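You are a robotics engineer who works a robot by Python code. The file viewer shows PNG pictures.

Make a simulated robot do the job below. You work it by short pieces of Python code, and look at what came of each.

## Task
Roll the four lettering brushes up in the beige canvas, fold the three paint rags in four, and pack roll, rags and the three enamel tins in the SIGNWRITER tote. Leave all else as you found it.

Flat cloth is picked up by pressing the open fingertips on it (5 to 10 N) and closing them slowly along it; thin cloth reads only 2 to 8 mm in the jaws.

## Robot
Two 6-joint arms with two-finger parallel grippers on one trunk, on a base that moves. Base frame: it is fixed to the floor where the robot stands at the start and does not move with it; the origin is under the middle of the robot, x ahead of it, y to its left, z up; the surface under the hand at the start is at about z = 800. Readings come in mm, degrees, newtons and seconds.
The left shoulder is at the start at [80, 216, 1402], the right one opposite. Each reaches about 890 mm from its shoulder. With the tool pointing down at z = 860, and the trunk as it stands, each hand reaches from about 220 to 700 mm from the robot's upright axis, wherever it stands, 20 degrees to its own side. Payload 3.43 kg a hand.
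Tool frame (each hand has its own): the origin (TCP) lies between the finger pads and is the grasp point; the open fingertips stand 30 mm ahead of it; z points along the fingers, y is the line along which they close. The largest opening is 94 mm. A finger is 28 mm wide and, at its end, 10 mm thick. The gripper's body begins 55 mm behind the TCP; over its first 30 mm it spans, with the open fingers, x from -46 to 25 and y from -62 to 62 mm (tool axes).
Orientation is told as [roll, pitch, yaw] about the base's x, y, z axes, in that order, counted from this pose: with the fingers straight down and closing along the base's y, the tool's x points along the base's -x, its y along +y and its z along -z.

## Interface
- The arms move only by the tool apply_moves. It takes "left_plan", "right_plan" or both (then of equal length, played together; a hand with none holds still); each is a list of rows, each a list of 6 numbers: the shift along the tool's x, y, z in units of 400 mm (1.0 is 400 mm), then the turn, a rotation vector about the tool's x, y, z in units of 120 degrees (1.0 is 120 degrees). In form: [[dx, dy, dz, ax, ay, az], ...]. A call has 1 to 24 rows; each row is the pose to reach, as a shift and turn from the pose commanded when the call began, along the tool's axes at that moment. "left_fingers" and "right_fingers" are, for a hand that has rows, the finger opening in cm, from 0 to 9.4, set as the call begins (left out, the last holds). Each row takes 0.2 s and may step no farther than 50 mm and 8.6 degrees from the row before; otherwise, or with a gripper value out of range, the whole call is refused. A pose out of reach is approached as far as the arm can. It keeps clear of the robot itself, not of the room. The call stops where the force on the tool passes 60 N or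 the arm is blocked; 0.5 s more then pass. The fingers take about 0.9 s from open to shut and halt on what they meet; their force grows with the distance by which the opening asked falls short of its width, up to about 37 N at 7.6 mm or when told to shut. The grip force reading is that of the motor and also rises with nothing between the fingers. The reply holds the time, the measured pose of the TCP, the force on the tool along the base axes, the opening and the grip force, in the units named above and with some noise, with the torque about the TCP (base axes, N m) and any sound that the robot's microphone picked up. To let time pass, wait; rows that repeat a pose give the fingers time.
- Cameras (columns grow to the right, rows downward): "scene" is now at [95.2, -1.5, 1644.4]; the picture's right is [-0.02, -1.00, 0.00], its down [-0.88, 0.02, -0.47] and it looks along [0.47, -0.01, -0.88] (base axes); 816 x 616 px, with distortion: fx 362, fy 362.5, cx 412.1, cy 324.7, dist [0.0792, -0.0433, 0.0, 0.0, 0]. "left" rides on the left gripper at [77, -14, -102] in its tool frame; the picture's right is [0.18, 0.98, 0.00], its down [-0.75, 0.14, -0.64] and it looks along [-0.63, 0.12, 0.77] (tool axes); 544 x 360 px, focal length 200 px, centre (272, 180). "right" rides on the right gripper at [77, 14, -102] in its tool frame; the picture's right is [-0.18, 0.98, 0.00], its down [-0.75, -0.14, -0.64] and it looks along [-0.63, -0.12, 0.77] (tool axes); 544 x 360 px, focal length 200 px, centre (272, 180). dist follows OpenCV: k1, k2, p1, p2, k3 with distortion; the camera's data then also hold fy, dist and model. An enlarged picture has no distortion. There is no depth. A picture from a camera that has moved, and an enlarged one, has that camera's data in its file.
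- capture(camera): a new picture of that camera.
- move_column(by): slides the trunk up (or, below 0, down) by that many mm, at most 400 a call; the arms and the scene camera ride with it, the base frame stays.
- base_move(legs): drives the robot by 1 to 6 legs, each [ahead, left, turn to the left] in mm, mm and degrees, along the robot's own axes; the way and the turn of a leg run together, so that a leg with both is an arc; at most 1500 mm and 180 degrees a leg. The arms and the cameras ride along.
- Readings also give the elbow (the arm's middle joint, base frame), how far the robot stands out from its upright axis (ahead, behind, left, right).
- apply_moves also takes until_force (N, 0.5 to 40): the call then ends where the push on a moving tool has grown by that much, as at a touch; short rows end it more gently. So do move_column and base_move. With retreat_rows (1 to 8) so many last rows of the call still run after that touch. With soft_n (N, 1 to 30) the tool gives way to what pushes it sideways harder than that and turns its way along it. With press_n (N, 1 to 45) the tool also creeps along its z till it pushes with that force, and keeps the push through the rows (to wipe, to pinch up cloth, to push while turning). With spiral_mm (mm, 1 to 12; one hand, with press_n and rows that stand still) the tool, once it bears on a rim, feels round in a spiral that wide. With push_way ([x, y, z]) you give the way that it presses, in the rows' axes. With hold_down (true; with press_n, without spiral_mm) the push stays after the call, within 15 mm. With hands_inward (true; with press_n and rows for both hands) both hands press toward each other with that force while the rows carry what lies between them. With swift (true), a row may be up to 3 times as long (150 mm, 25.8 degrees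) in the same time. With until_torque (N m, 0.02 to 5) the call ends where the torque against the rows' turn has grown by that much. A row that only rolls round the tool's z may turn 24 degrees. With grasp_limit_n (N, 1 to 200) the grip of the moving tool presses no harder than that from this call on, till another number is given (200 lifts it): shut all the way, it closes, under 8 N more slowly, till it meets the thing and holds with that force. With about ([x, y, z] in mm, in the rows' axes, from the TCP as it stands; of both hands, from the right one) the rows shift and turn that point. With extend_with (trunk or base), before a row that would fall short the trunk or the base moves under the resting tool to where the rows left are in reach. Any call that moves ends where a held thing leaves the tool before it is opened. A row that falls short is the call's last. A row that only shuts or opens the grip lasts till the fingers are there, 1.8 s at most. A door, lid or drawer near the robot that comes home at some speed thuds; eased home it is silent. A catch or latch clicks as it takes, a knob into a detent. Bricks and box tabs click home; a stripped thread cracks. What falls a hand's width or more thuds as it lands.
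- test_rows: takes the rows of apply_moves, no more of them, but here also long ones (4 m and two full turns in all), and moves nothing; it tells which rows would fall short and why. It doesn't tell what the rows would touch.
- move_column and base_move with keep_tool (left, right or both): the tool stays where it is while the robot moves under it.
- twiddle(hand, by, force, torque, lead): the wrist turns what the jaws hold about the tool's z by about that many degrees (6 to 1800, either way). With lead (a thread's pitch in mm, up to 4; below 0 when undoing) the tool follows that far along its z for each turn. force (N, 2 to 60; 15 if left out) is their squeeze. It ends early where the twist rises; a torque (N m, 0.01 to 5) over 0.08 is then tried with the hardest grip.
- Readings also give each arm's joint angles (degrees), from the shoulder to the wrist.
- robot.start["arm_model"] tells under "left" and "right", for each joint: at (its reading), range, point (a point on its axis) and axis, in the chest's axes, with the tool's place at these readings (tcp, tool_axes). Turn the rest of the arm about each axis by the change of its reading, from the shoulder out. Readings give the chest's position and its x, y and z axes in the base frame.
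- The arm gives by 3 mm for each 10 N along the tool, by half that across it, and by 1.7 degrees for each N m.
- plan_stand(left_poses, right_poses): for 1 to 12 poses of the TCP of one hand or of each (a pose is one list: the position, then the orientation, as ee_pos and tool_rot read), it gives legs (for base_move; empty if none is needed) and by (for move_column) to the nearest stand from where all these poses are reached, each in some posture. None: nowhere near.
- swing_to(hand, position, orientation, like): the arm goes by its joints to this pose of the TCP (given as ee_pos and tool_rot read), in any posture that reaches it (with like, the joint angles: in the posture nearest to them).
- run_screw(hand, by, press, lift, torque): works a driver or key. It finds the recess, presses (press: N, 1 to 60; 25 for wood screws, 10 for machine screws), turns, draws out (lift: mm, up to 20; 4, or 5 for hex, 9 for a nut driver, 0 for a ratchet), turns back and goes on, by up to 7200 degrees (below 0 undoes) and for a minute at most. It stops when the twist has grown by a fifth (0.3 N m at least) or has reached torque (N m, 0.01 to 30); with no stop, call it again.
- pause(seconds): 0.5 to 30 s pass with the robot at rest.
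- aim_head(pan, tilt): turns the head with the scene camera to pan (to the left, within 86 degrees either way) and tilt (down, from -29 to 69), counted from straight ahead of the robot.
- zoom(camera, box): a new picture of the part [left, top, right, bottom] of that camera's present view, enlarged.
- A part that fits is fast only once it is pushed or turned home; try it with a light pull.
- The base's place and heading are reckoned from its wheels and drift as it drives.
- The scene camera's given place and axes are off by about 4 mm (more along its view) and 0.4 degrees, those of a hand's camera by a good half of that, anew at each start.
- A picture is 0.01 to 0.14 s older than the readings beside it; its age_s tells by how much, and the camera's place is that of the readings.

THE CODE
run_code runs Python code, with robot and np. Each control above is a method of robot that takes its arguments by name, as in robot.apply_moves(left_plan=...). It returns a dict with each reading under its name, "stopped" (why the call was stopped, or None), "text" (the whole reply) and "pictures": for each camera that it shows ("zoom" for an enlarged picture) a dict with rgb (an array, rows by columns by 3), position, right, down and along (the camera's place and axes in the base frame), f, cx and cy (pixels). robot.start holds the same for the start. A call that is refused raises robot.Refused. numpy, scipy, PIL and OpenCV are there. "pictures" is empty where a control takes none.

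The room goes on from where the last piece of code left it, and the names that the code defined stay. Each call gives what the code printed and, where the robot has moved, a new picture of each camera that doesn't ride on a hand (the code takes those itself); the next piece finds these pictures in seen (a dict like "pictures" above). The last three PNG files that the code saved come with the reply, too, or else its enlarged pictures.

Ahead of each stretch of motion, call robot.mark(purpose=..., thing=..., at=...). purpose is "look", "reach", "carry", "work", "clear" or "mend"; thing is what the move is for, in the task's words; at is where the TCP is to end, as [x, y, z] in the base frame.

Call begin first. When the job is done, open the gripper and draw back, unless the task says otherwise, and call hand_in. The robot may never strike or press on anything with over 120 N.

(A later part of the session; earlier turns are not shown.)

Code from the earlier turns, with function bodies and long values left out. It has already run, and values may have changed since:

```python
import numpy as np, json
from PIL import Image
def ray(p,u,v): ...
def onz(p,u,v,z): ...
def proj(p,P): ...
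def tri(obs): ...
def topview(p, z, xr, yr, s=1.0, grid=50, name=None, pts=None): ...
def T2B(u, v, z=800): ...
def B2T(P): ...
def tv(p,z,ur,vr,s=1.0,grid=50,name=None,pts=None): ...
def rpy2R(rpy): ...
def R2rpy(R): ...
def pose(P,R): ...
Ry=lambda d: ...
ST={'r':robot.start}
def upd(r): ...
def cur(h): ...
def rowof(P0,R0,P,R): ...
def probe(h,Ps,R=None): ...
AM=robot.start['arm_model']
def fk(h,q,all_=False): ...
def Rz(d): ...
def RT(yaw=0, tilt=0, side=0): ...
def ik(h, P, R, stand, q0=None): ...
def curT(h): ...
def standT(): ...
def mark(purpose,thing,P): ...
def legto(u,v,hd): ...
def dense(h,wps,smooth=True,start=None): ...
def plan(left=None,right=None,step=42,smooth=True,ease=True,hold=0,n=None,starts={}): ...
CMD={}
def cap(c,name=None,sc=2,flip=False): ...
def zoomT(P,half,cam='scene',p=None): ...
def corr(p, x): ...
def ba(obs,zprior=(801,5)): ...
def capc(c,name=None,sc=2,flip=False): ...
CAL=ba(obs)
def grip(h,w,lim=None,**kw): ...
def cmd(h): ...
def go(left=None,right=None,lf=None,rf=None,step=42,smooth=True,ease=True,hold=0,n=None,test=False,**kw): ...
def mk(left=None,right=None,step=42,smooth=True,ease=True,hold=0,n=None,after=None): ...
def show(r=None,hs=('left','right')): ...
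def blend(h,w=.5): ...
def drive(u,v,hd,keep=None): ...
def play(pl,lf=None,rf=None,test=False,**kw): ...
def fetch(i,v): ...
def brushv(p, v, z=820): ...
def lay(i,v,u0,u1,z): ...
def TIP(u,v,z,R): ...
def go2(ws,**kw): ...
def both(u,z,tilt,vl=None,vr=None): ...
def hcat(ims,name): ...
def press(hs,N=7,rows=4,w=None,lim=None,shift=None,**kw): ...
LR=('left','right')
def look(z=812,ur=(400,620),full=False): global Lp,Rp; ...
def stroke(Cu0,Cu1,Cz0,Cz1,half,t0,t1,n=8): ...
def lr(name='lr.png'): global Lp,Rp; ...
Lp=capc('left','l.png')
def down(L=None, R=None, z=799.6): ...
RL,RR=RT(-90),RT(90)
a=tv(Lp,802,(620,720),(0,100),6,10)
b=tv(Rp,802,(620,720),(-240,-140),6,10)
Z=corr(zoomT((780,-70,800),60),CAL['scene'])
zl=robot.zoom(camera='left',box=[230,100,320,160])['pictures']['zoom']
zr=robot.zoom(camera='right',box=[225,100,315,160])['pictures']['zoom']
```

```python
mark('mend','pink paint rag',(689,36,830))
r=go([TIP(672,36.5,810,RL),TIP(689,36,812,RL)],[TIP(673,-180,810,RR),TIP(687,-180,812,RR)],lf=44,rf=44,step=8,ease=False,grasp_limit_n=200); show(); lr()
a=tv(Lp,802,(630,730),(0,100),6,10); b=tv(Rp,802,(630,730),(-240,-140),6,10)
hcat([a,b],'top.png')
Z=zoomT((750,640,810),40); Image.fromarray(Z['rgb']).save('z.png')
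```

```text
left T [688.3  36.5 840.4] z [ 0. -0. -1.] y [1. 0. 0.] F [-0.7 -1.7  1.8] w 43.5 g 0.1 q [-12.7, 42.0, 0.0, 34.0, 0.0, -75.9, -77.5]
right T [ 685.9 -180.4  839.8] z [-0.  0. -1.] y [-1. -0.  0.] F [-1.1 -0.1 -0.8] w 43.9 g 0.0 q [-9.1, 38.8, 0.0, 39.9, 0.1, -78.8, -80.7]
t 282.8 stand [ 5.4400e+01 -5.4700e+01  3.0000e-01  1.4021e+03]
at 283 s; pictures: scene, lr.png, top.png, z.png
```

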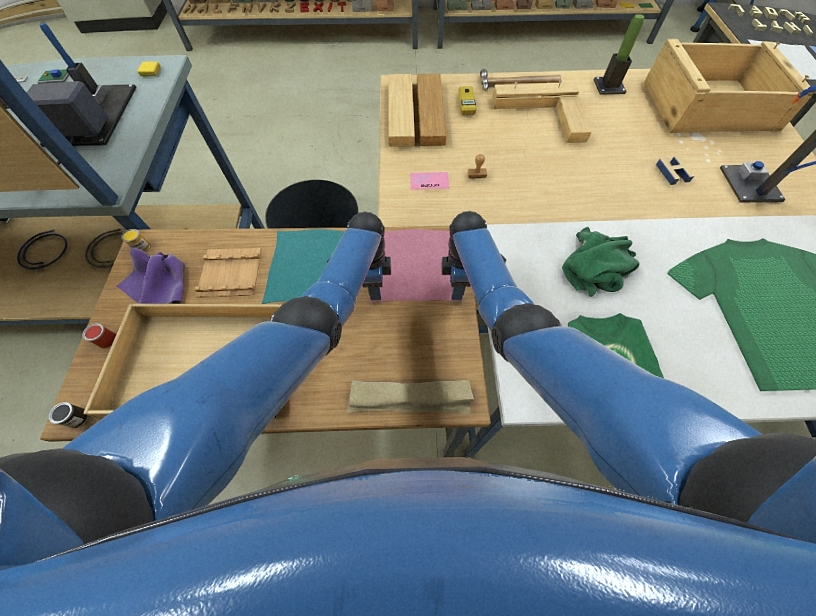

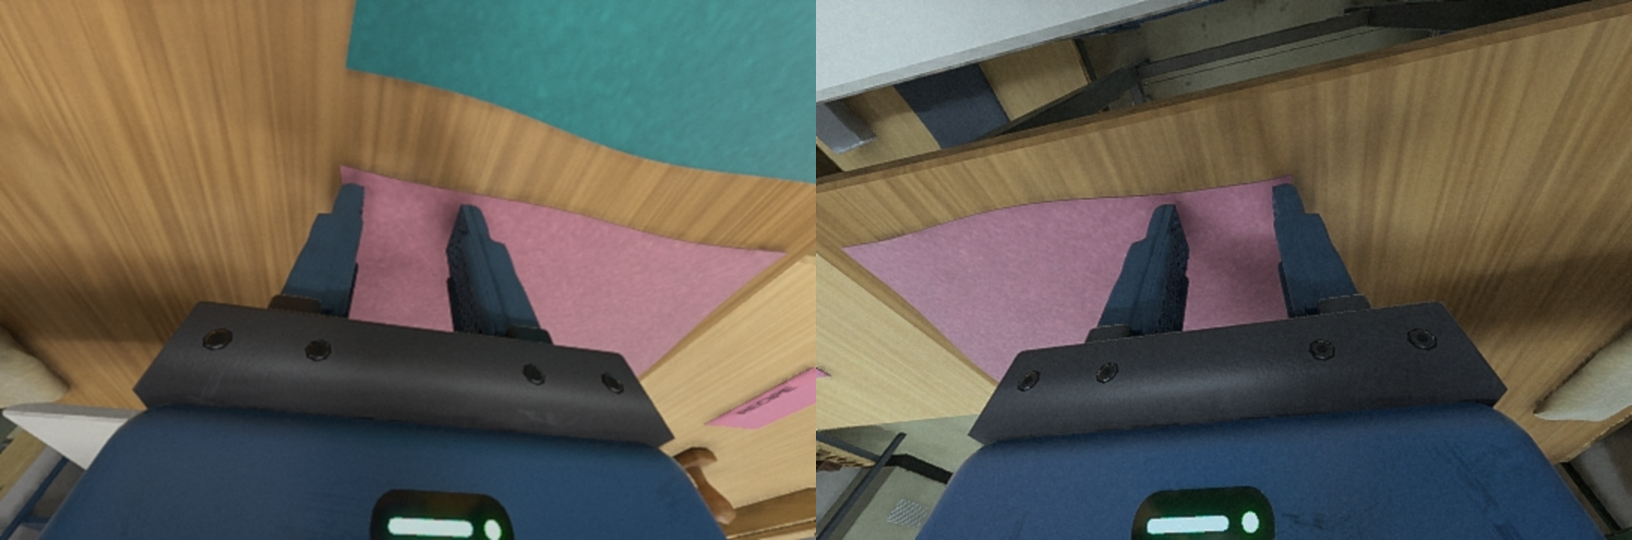

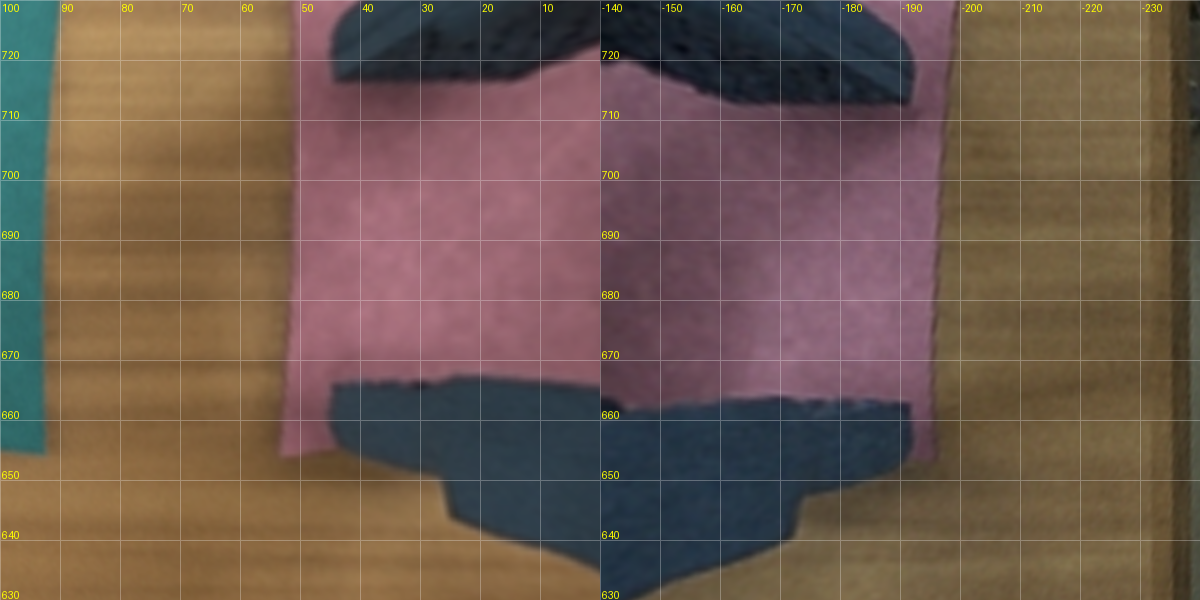

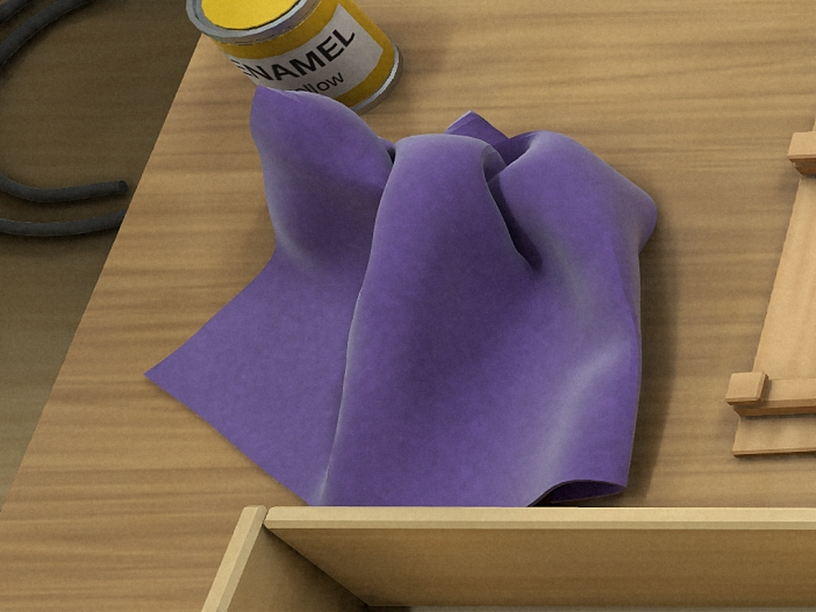

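```python
mark('reach','pink paint rag',(683,36,830))
r=down((682.5,36,RL),(681,-179.5,RR),z=799.2); show()
r=grip(LR,0,7); CMD.clear(); show(); lr()
zl=robot.zoom(camera='left',box=[210,90,345,180])['pictures']['zoom']; zr=robot.zoom(camera='right',box=[200,90,335,180])['pictures']['zoom']
hcat([Image.fromarray(z['rgb']) for z in (zl,zr)],'z.png')
```

```text
left T [682.7  35.7 831.4] z [-0. -0. -1.] y [ 1.  0. -0.] F [-2.4  1.   7.2] w 43.5 g 0.0 q [-12.9, 42.3, 0.0, 31.6, 0.0, -74.1, -77.3]
right T [ 680.9 -179.4  831.4] z [ 0.  0. -1.] y [-1. -0.  0.] F [-2.3 -1.5  6.8] w 43.9 g 0.1 q [-9.3, 38.5, 0.0, 38.7, 0.0, -77.3, -80.5]
t 283.9 stand [ 5.4300e+01 -5.4700e+01  3.0000e-01  1.4023e+03]
left T [683.5  35.8 831.5] z [ 0.01 -0.   -1.  ] y [ 1.   -0.    0.01] F [-0.8 -0.1  6.3] w 2.9 g 8.8 q [-12.7, 41.8, 0.0, 32.7, 0.2, -74.2, -77.5]
right T [ 682.1 -178.9  831.4] z [ 0.  0. -1.] y [-1. -0. -0.] F [ 0.3 -1.6  5.4] w 2.9 g 9.1 q [-9.4, 38.6, 0.0, 38.6, 0.0, -77.1, -80.5]
t 288.3 stand [ 5.4300e+01 -5.4700e+01  3.0000e-01  1.4022e+03]
at 288 s; pictures: scene, lr.png, z.png
```

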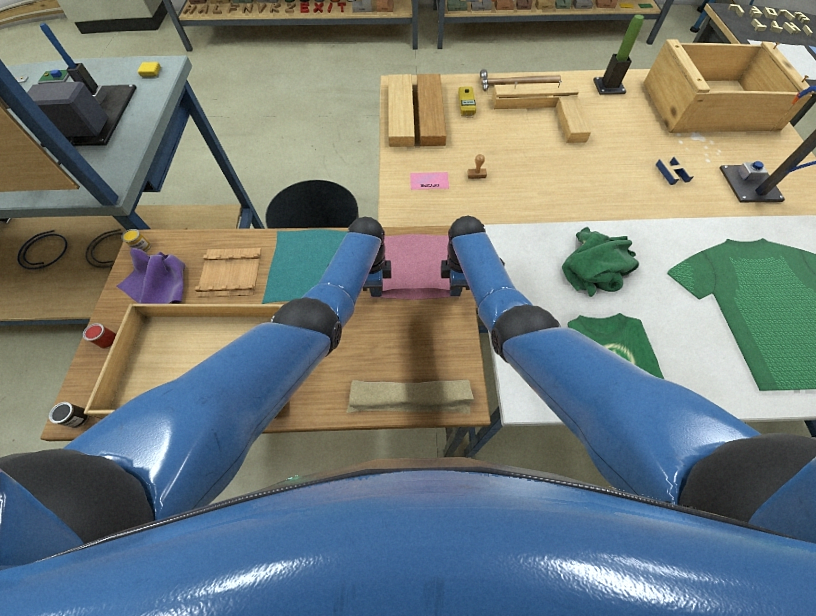

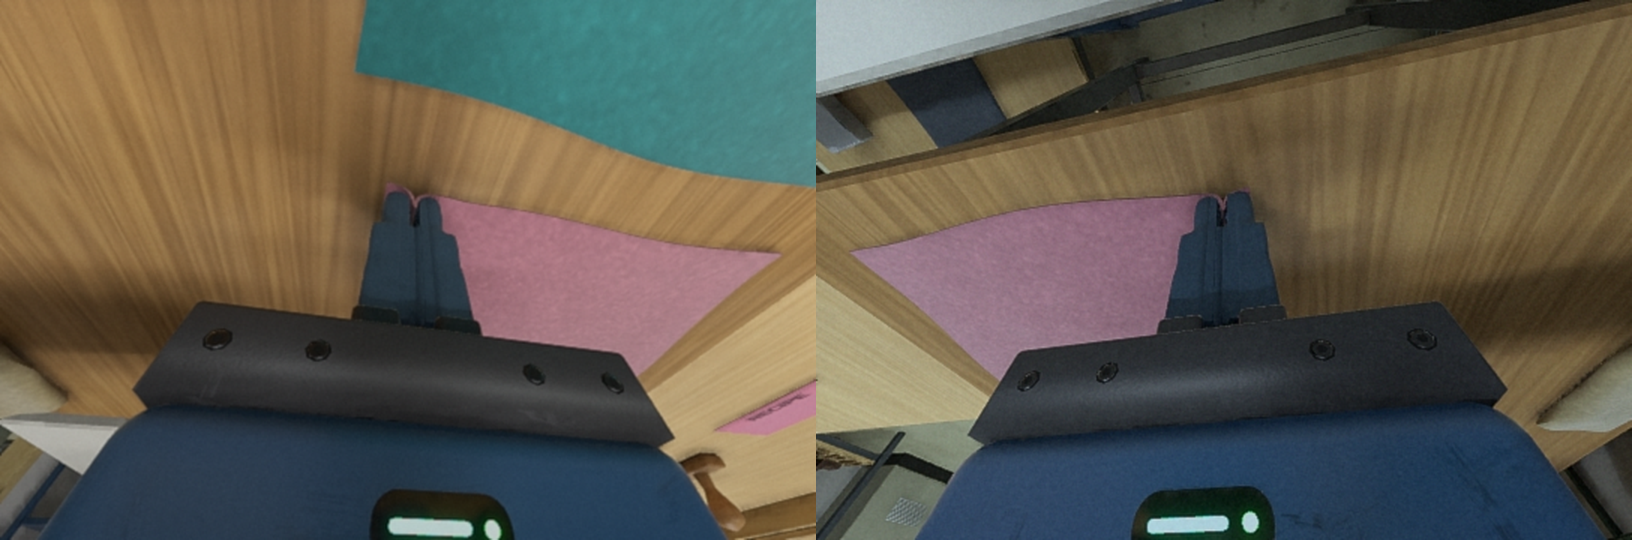

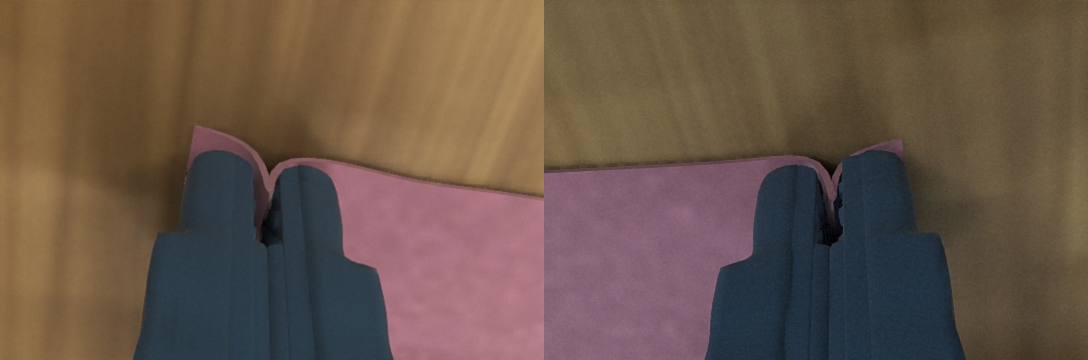

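```python
VL,VR=35.8,-179.2
mark('work','pink paint rag',(565,VL,910))
r=go2([both(665,818,0),both(590,838,0),both(532,848,0),both(538,868,0),both(566,879,0)],step=30); show(); lr()
Z=corr(zoomT((620,-70,800),75),CAL['scene'])
a=tv(Lp,802,(480,760),(-230,90),1.7,25); b=tv(Rp,802,(480,760),(-230,90),1.7,25); c=tv(Z,802,(480,760),(-230,90),1.7,25)
hcat([a,b,c],'top.png')
```

```text
left T [565.2  35.8 906.8] z [-0.    0.01 -1.  ] y [ 1. -0. -0.] F [0.9 0.3 1.2] w 2.9 g 9.0 q [-16.2, 16.1, 0.0, 89.1, -0.2, -105.5, -74.1]
right T [ 565.3 -179.4  906.7] z [-0.01 -0.01 -1.  ] y [-1.    0.01  0.01] F [-1.9 -0.8 -0.7] w 2.9 g 8.5 q [-12.0, 14.8, 0.0, 90.9, -0.3, -106.2, -77.5]
t 290.7 stand [ 5.4300e+01 -5.4700e+01  3.0000e-01  1.4021e+03]
at 291 s; pictures: scene, lr.png, top.png
```

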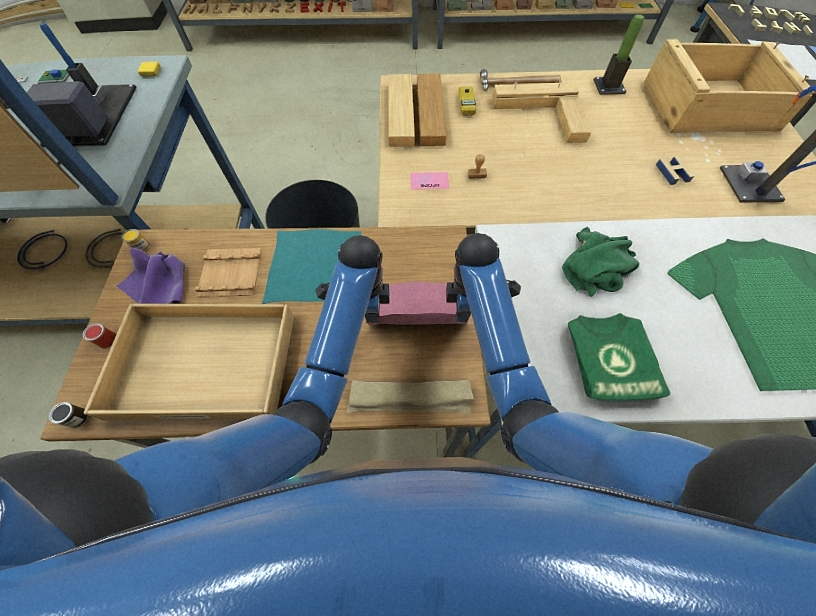

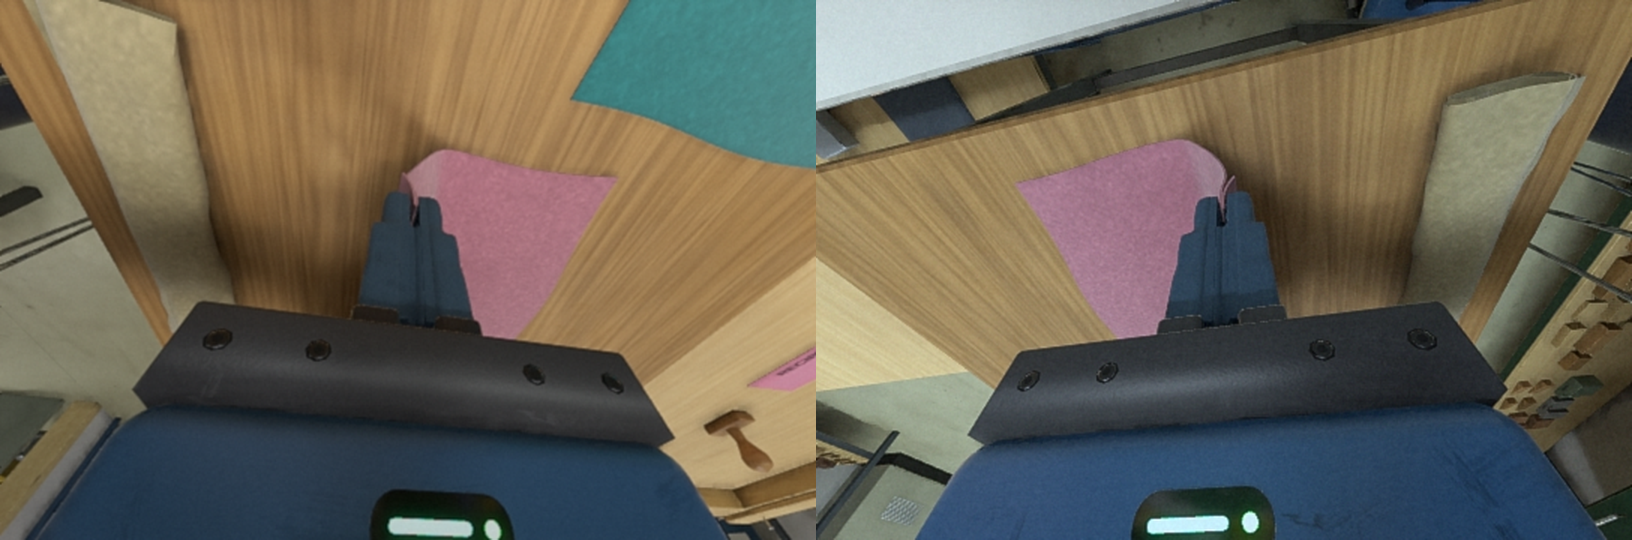

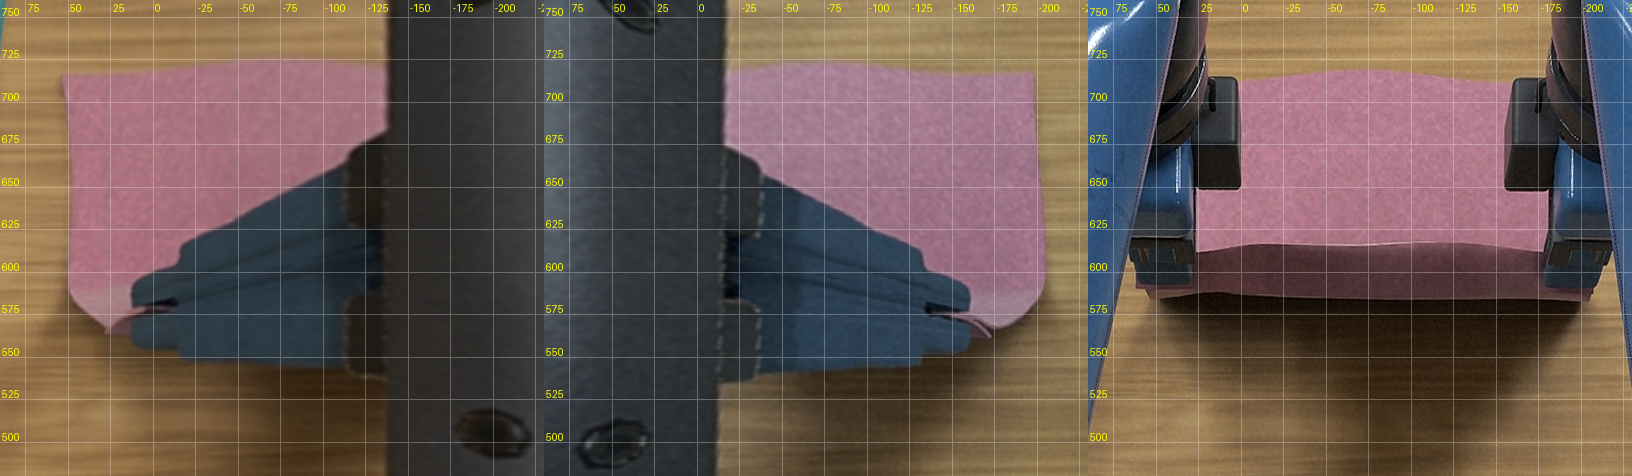

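```python
mark('work','pink paint rag',(666,VL,840))
r=go2([both(600,874,0),both(635,852,0),both(658,826,0),both(666,810,0)],step=24); show()
r=grip(LR,50,200); show(); lr()
Z=corr(zoomT((640,-70,800),65),CAL['scene'])
a=tv(Lp,804,(530,770),(-230,90),1.7,25); b=tv(Rp,804,(530,770),(-230,90),1.7,25); c=tv(Z,804,(530,770),(-230,90),1.7,25)
hcat([a,b,c],'top.png')
zl=robot.zoom(camera='left',box=[180,70,375,200])['pictures']['zoom']; zr=robot.zoom(camera='right',box=[170,70,365,200])['pictures']['zoom']
hcat([Image.fromarray(z['rgb']) for z in (zl,zr)],'z.png')
```

```text
left T [665.9  35.5 838.6] z [-0.    0.01 -1.  ] y [ 1.  0. -0.] F [0.1 1.2 0.8] w 2.9 g 8.7 q [-13.4, 35.6, 0.0, 45.5, -0.2, -81.4, -76.8]
right T [ 665.6 -178.8  839.2] z [-0.  0. -1.] y [-1. -0. -0.] F [-1.6  0.8  0.6] w 2.9 g 7.8 q [-9.7, 33.2, 0.0, 50.0, 0.1, -83.1, -80.3]
t 292.5 stand [ 5.4400e+01 -5.4700e+01  3.0000e-01  1.4021e+03]
left T [666.   35.5 838.5] z [-0.01  0.01 -1.  ] y [ 1.    0.01 -0.01] F [0.3 0.5 0.6] w 49.6 g 0.0 q [-13.4, 35.6, 0.0, 45.5, -0.2, -81.5, -76.4]
right T [ 665.8 -178.9  839. ] z [-0.  0. -1.] y [-1. -0.  0.] F [-1.7  0.6  0.3] w 50.2 g 0.0 q [-9.7, 33.2, 0.0, 49.8, 0.1, -83.1, -80.3]
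t 293.6 stand [ 5.4400e+01 -5.4700e+01  3.0000e-01  1.4021e+03]
at 294 s; pictures: scene, lr.png, top.png, z.png
```

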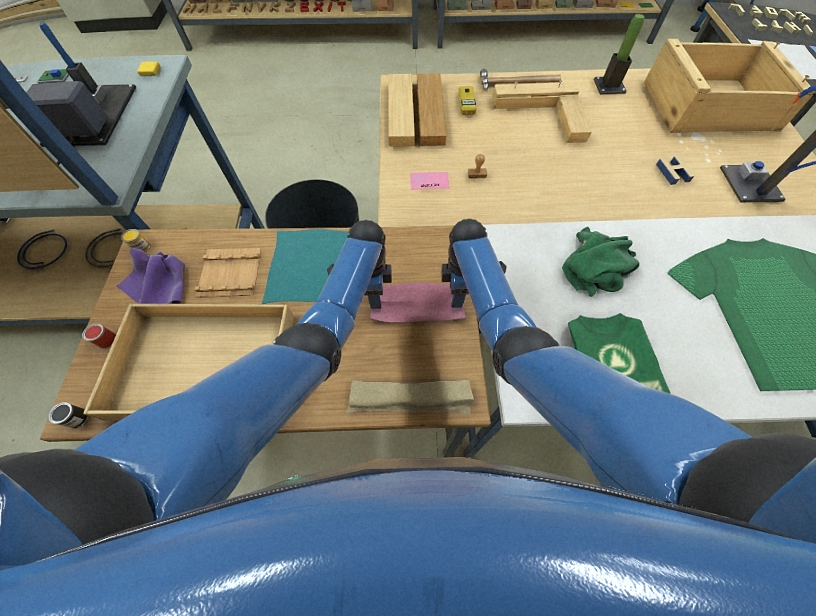

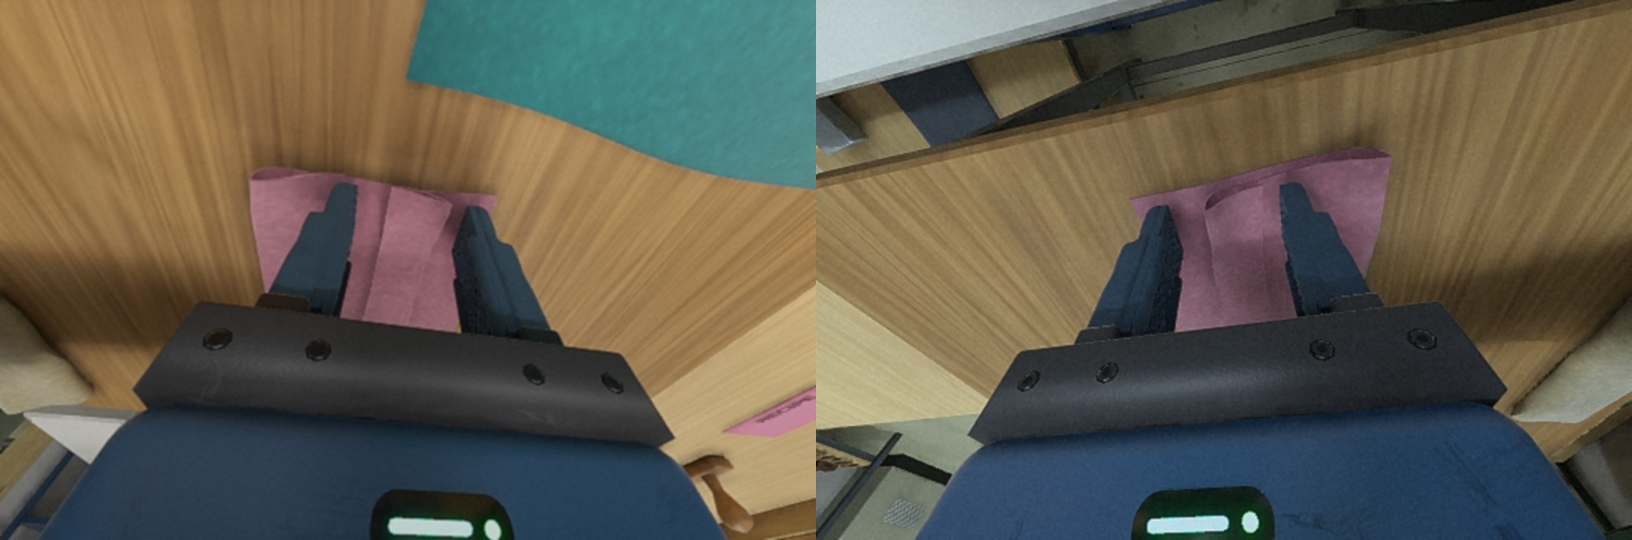

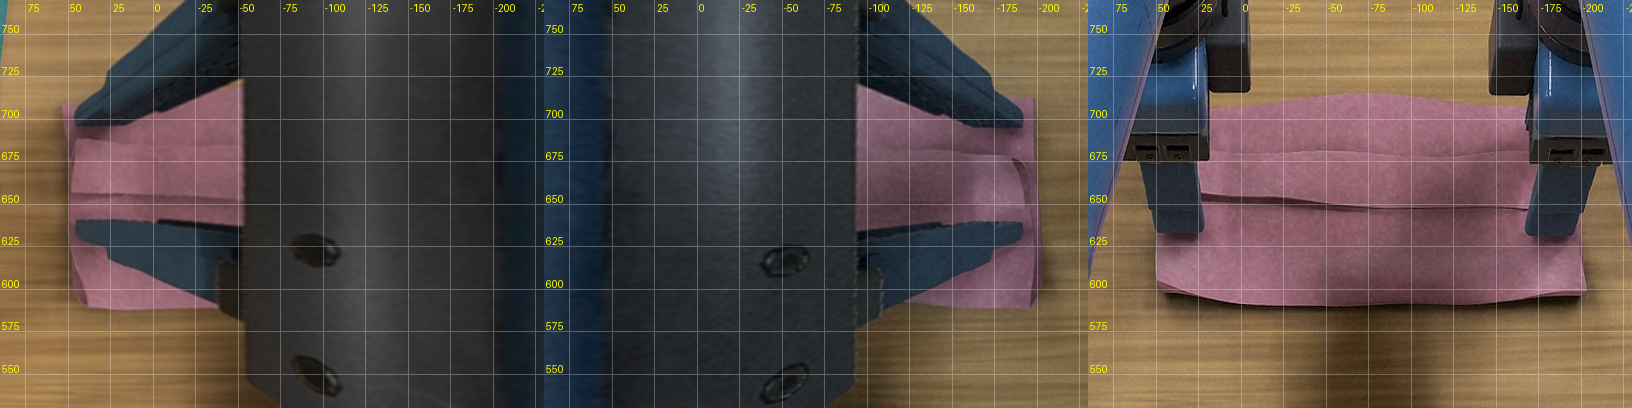

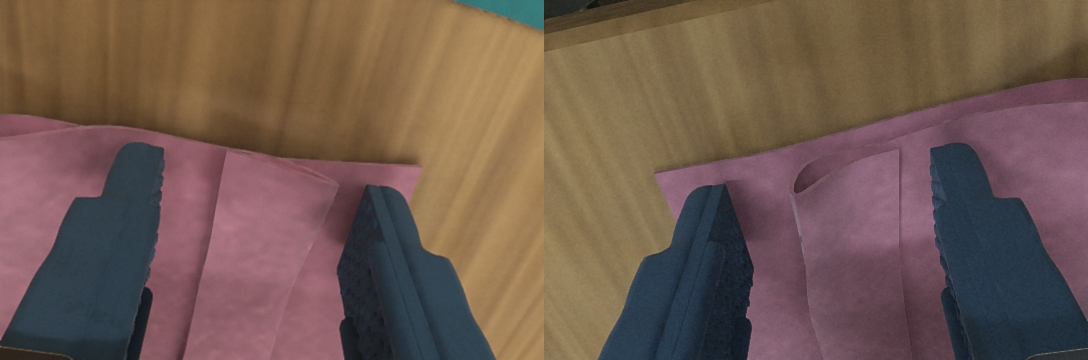

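```python
def NF(u,z,t,w,vl=None,vr=None):
    return both(u+w/2*np.cos(np.radians(t)),z+w/2*np.sin(np.radians(t)),t,vl,vr)
def zz(name='z.png',hw=98,cy=135):
    hh=hw*2/3
    zl=robot.zoom(camera='left',box=[277-hw,cy-hh,277+hw,cy+hh])['pictures']['zoom']; zr=robot.zoom(camera='right',box=[267-hw,cy-hh,267+hw,cy+hh])['pictures']['zoom']
    hcat([Image.fromarray(z['rgb']).resize((816,540),Image.LANCZOS) for z in (zl,zr)],name)
mark('work','pink paint rag',(700,VL,836))
r=go2([NF(646,805.7,0,50),NF(675,805.5,0,50)],step=12,ease=False); show()
zz()
Z=corr(zoomT((640,-70,800),65),CAL['scene']); tv(Z,804,(530,770),(-230,90),2.5,25,'top.png')
```

```text
left T [697.8  37.  835.6] z [-0.  0. -1.] y [ 1.    0.01 -0.  ] F [ 0.2 -0.3 -0.4] w 49.6 g 0.1 q [-12.5, 55.3, 0.0, 6.2, -0.2, -61.7, -77.2]
right T [ 699.9 -179.5  835.3] z [-0.  0. -1.] y [-1. -0. -0.] F [-0.5  0.3 -0.1] w 50.2 g 0.0 q [-9.0, 45.0, 0.0, 27.6, 0.1, -72.6, -80.9]
t 295.2 stand [ 5.4300e+01 -5.4700e+01  3.0000e-01  1.4011e+03]
at 295 s; pictures: scene, z.png, top.png
```

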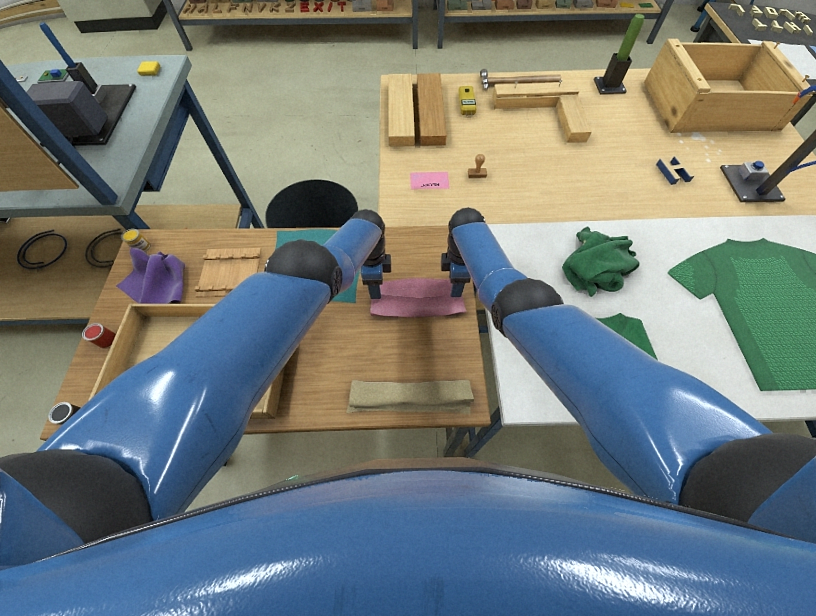

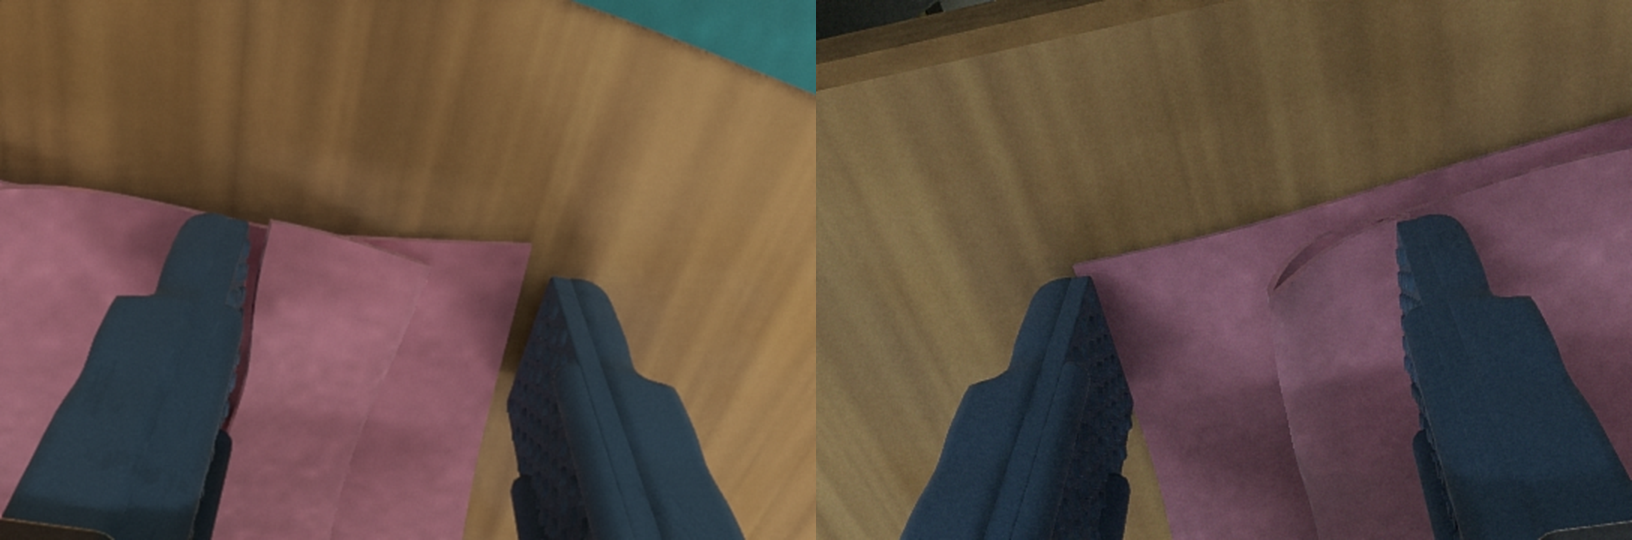

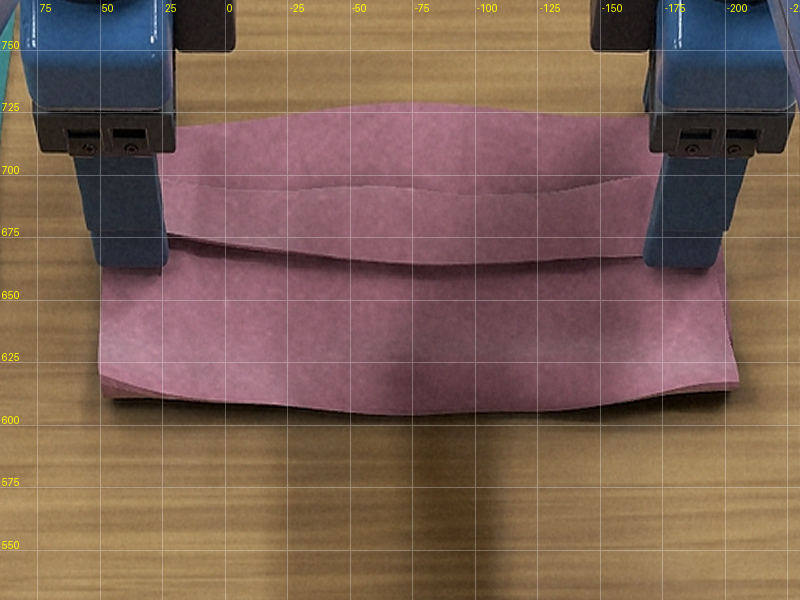

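```python
mark('mend','pink paint rag',(712,VL,858))
ws=[NF(680,807.5,5,50),NF(687,812,12,50),NF(696,817,18,50)]
for w in ws+[NF(738,819,28,50)]: print(ik('left',*w[0],standT()))
r=go2(ws,step=6,ease=False); show()
zz()
Z=corr(zoomT((660,-70,800),65),CAL['scene']); tv(Z,804,(550,790),(-230,90),2.5,25,'top.png')
```

```text
(array([-13.,  41.,   0.,  36.,  -1., -72., -77.]), 0.0)
(array([-14.,  34.,   0.,  49.,  -3., -71., -76.]), 0.0)
(array([-14.,  30.,   0.,  56.,  -5., -69., -75.]), 0.0)
(array([-14.,  31.,   0.,  52.,  -8., -56., -74.]), 0.0)
OFF left 19.37634794129874
OFF right 16.19990351444234
left T [704.   35.2 835. ] z [ 0.04  0.   -1.  ] y [1.   0.   0.04] F [ 0.7 -0.1  1. ] w 49.6 g 0.0 q [-12.6, 57.1, 0.0, 1.9, -0.6, -56.8, -77.2]
right T [ 702.3 -178.6  839.3] z [ 0.09  0.   -1.  ] y [-1.   -0.   -0.09] F [-0.5  1.  -0.4] w 50.2 g 0.1 q [-9.4, 38.3, 0.0, 41.0, -0.8, -74.2, -80.3]
t 296.6 stand [ 5.4400e+01 -5.4700e+01  3.0000e-01  1.4011e+03]
['left hand out of reach, approached as far as the arm can: row 5 (row 5: joint 3 at its end (1 is at the shoulder); short by 4.0 mm and 3.0 degrees)']
at 297 s; pictures: scene, z.png, top.png
```

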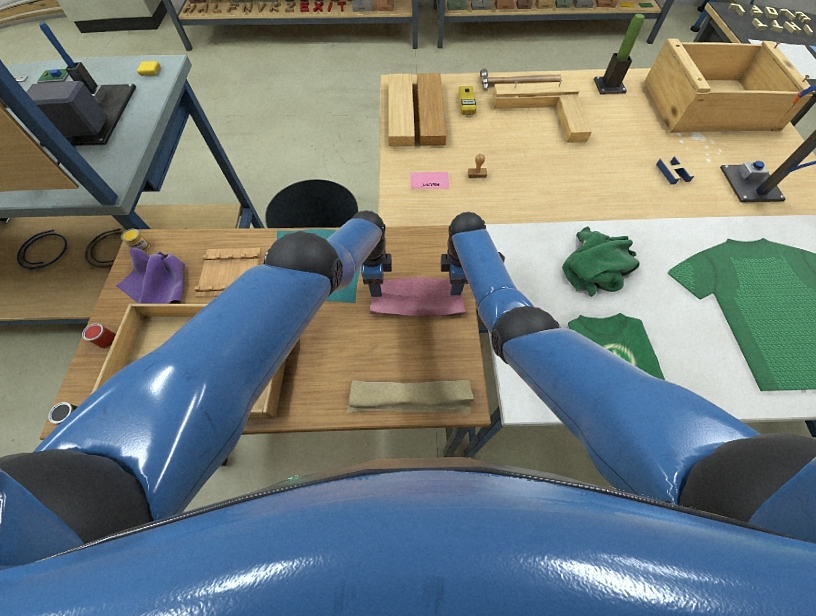

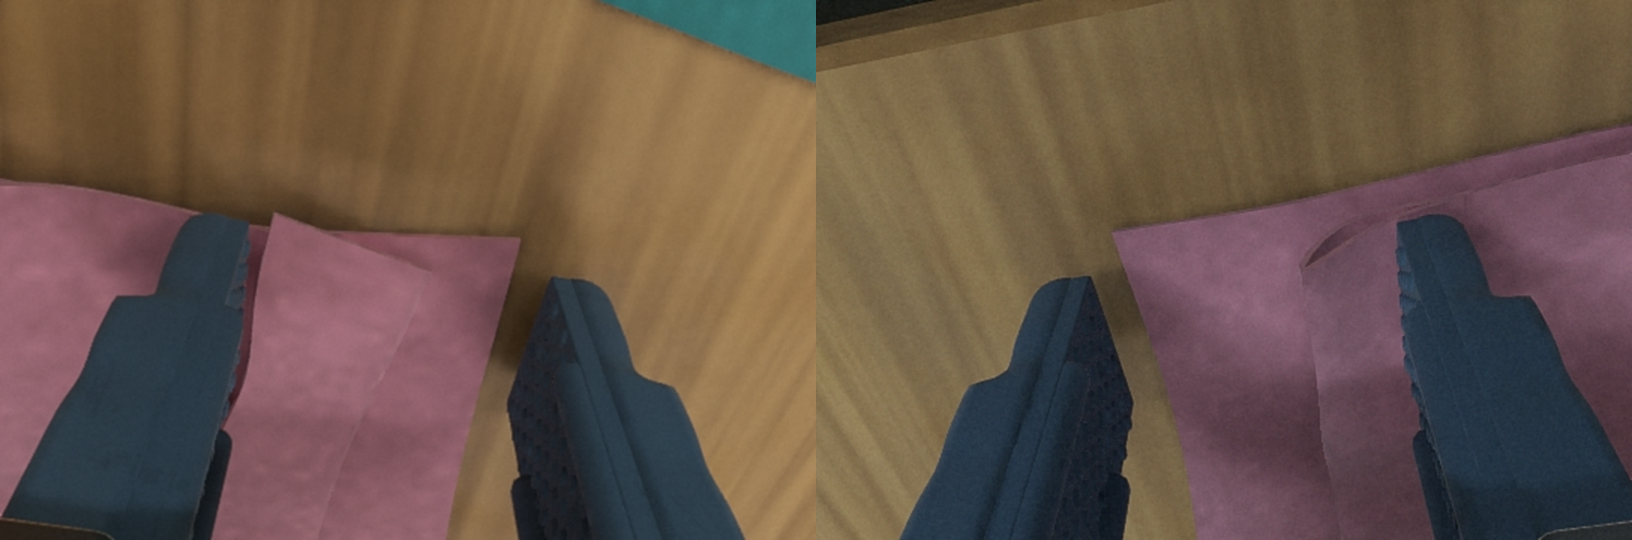

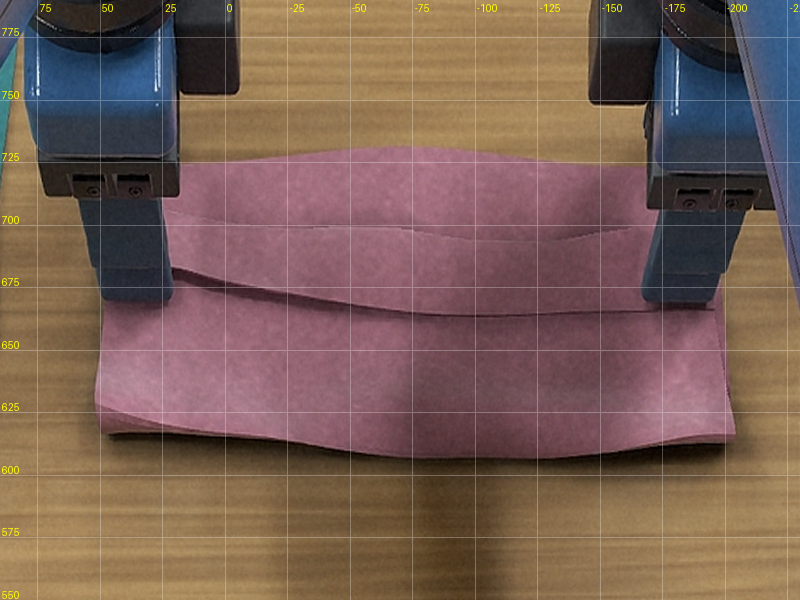

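```python
mark('mend','pink paint rag',(704,VL,835))
r=drive(109,-55,0.3,keep='both'); show()
zz()
Z=corr(zoomT((660,-70,800),65),CAL['scene']); tv(Z,804,(550,790),(-230,90),2.5,25,'top.png')
```

```text
left T [706.1  35.1 834.2] z [ 0.04  0.   -1.  ] y [1.   0.   0.04] F [0.5 0.4 1.6] w 49.6 g 0.2 q [-12.7, 57.4, 0.0, 1.2, -0.6, -56.4, -77.1]
right T [ 703.2 -178.8  839. ] z [ 0.09  0.   -1.  ] y [-1.   -0.   -0.09] F [-0.6  0.2 -0.6] w 50.2 g 0.0 q [-9.4, 37.7, 0.0, 42.0, -0.8, -74.7, -80.3]
t 297.4 stand [ 5.460e+01 -5.590e+01  4.000e-01  1.401e+03]
['cut short: leg 1']
at 298 s; pictures: scene, z.png, top.png
```

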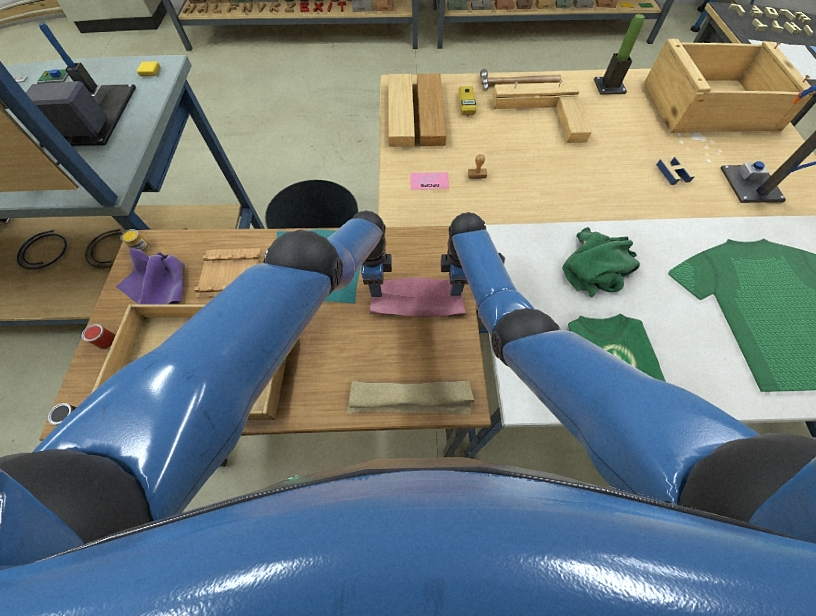

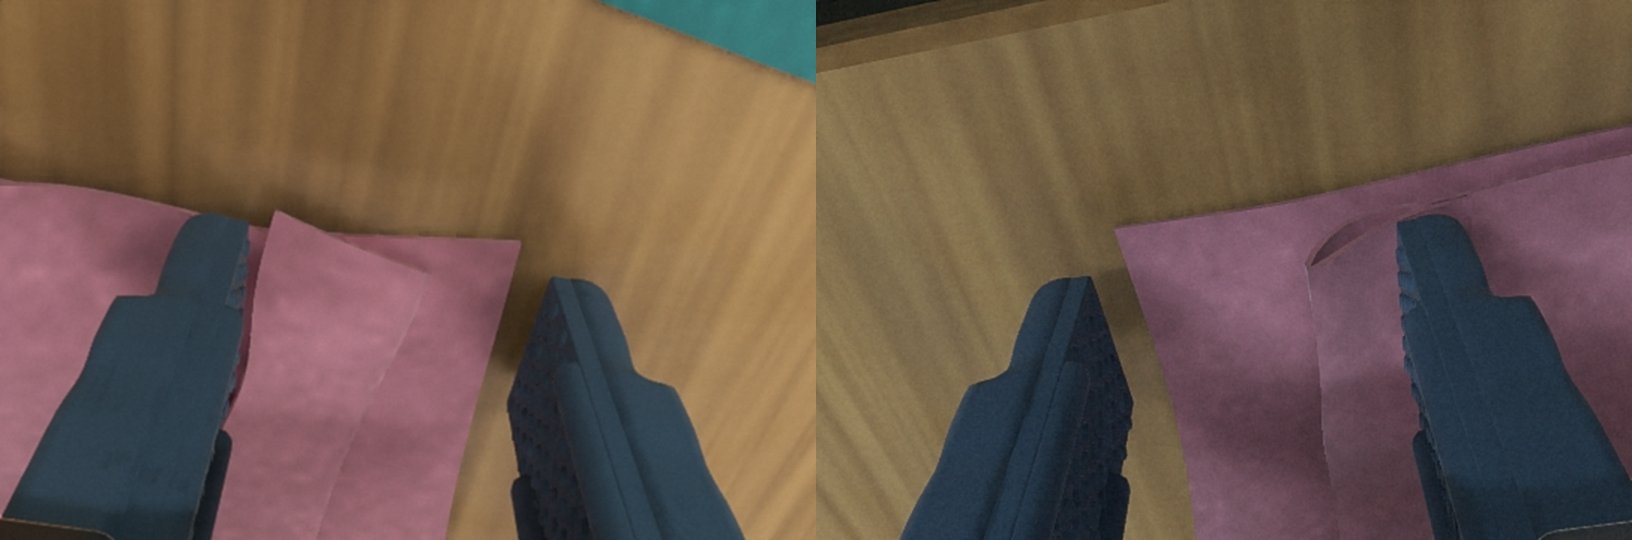

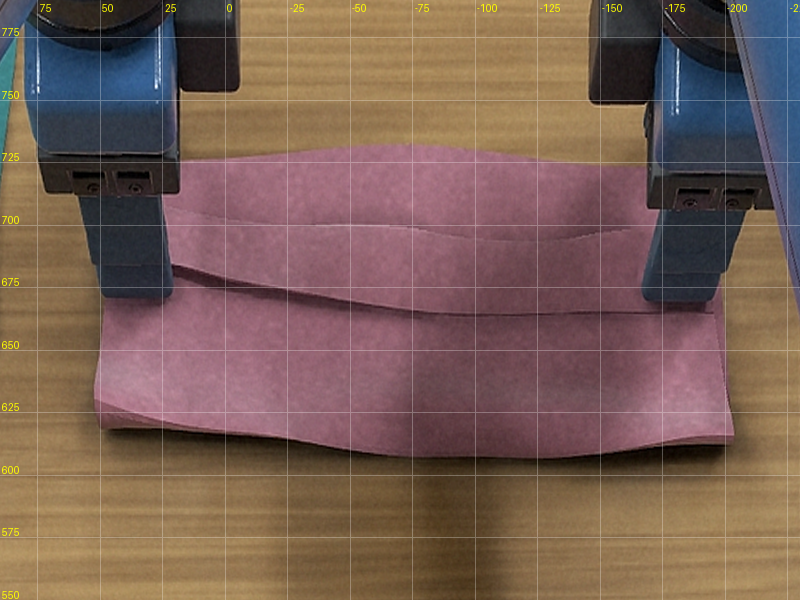

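```python
print(AM['left']['range'])
CMD.clear()
for ws in ([NF(688,812,12,50),NF(698,817,20,50)],[both(690,822,0),both(640,825,0)]):
    for n in (3,6):
        r=go2(ws,n=n,ease=False,test=True); print(r if isinstance(r,str) else (r['text'] if r else None))
```

```text
[[-107.0, 107.0], [-66.0, 124.0], [0.0, 0.0], [2.0, 147.0], [-164.0, 164.0], [-115.0, 115.0], [-172.0, 172.0]]
test 3 left hand would fall short: row 1, 2, 3 (row 1: joint 3 at its end (1 is at the shoulder); short by 8.0 mm and 6.0 degrees; another posture of the arm reaches the last pose; with extend_with the robot looks for a place from which the rows are in reach)
left hand would fall short: row 1, 2, 3 (row 1: joint 3 at its end (1 is at the shoulder); short by 8.0 mm and 6.0 degrees; another posture of the arm reaches the last pose; with extend_with the robot looks for a place from which the rows are in reach)
test 6 left hand would fall short: row 1, 2, 3, 4, 5, 6 (row 1: joint 3 at its end (1 is at the shoulder); short by 5.0 mm and 3.0 degrees; another posture of the arm reaches the last pose; with extend_with the robot looks for a place from which the rows are in reach)
left hand would fall short: row 1, 2, 3, 4, 5, 6 (row 1: joint 3 at its end (1 is at the shoulder); short by 5.0 mm and 3.0 degrees; another posture of the arm reaches the last pose; with extend_with the robot looks for a place from which the rows are in reach)
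test 3 left hand would fall short: row 1, 2, 3 (row 1: joint 3 at its end (1 is at the shoulder); short by 23.0 mm and 2.0 degrees; another posture of the arm reaches the last pose; with extend_with the robot looks for a place from which the rows are in reach)
left hand would fall short: row 1, 2, 3 (row 1: joint 3 at its end (1 is at the shoulder); short by 23.0 mm and 2.0 degrees; another posture of the arm reaches the last pose; with extend_with the robot looks for a place from which the rows are in reach)
test 6 left hand would fall short: row 1, 2, 3, 4, 5, 6 (row 1: joint 3 at its end (1 is at the shoulder); short by 12.0 mm and 1.0 degrees; another posture of the arm reaches the last pose; with extend_with the robot looks for a place from which the rows are in reach)
left hand would fall short: row 1, 2, 3, 4, 5, 6 (row 1: joint 3 at its end (1 is at the shoulder); short by 12.0 mm and 1.0 degrees; another posture of the arm reaches the last pose; with extend_with the robot looks for a place from which the rows are in reach)
at 298 s; pictures: scene
```

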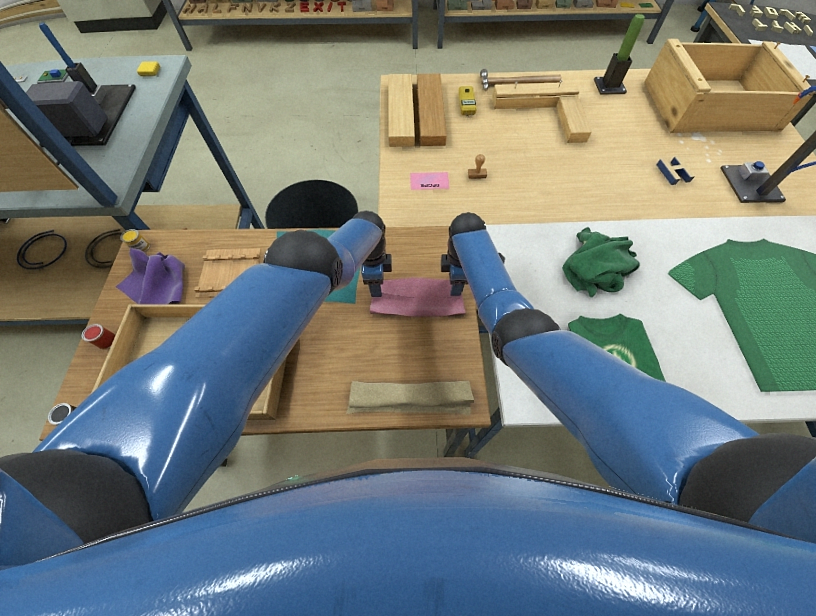

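```python
st=standT(); q0=np.array(ST['r']['left_joint angles'])
for tgt in [(632,36,835),(632,36,850)]:
    P,R=TIP(*tgt,RL); q1,_=ik('left',P,R,st)
    print(q1)
    for t in np.linspace(0,1,9):
        p,r=fk('left',q0+(q1-q0)*t); p=Rz(st[2])@p+np.array([st[0],st[1],st[3]]); print((p+30*(Rz(st[2])@r)[:,2]).round(1))
```

```text
[-14.  27.   0.  66.   0. -92. -76.]
[706.   37.4 805.4]
[707.5  35.2 803.6]
[706.1  33.6 803.7]
[701.8  32.6 805.5]
[694.8  32.3 809.1]
[685.   32.6 814.3]
[672.4  33.6 821.3]
[657.   35.4 829.9]
[639.1  37.8 840. ]
[-14.  26.   0.  69.   0. -95. -76.]
[706.   37.4 805.4]
[707.3  35.3 804.1]
[705.5  33.8 804.7]
[700.6  32.9 807.4]
[692.6  32.8 811.9]
[681.5  33.4 818.2]
[667.4  34.8 826.4]
[650.3  37.  836.2]
[630.4  39.9 847.7]
at 298 s; pictures: none, as the robot has not moved
```

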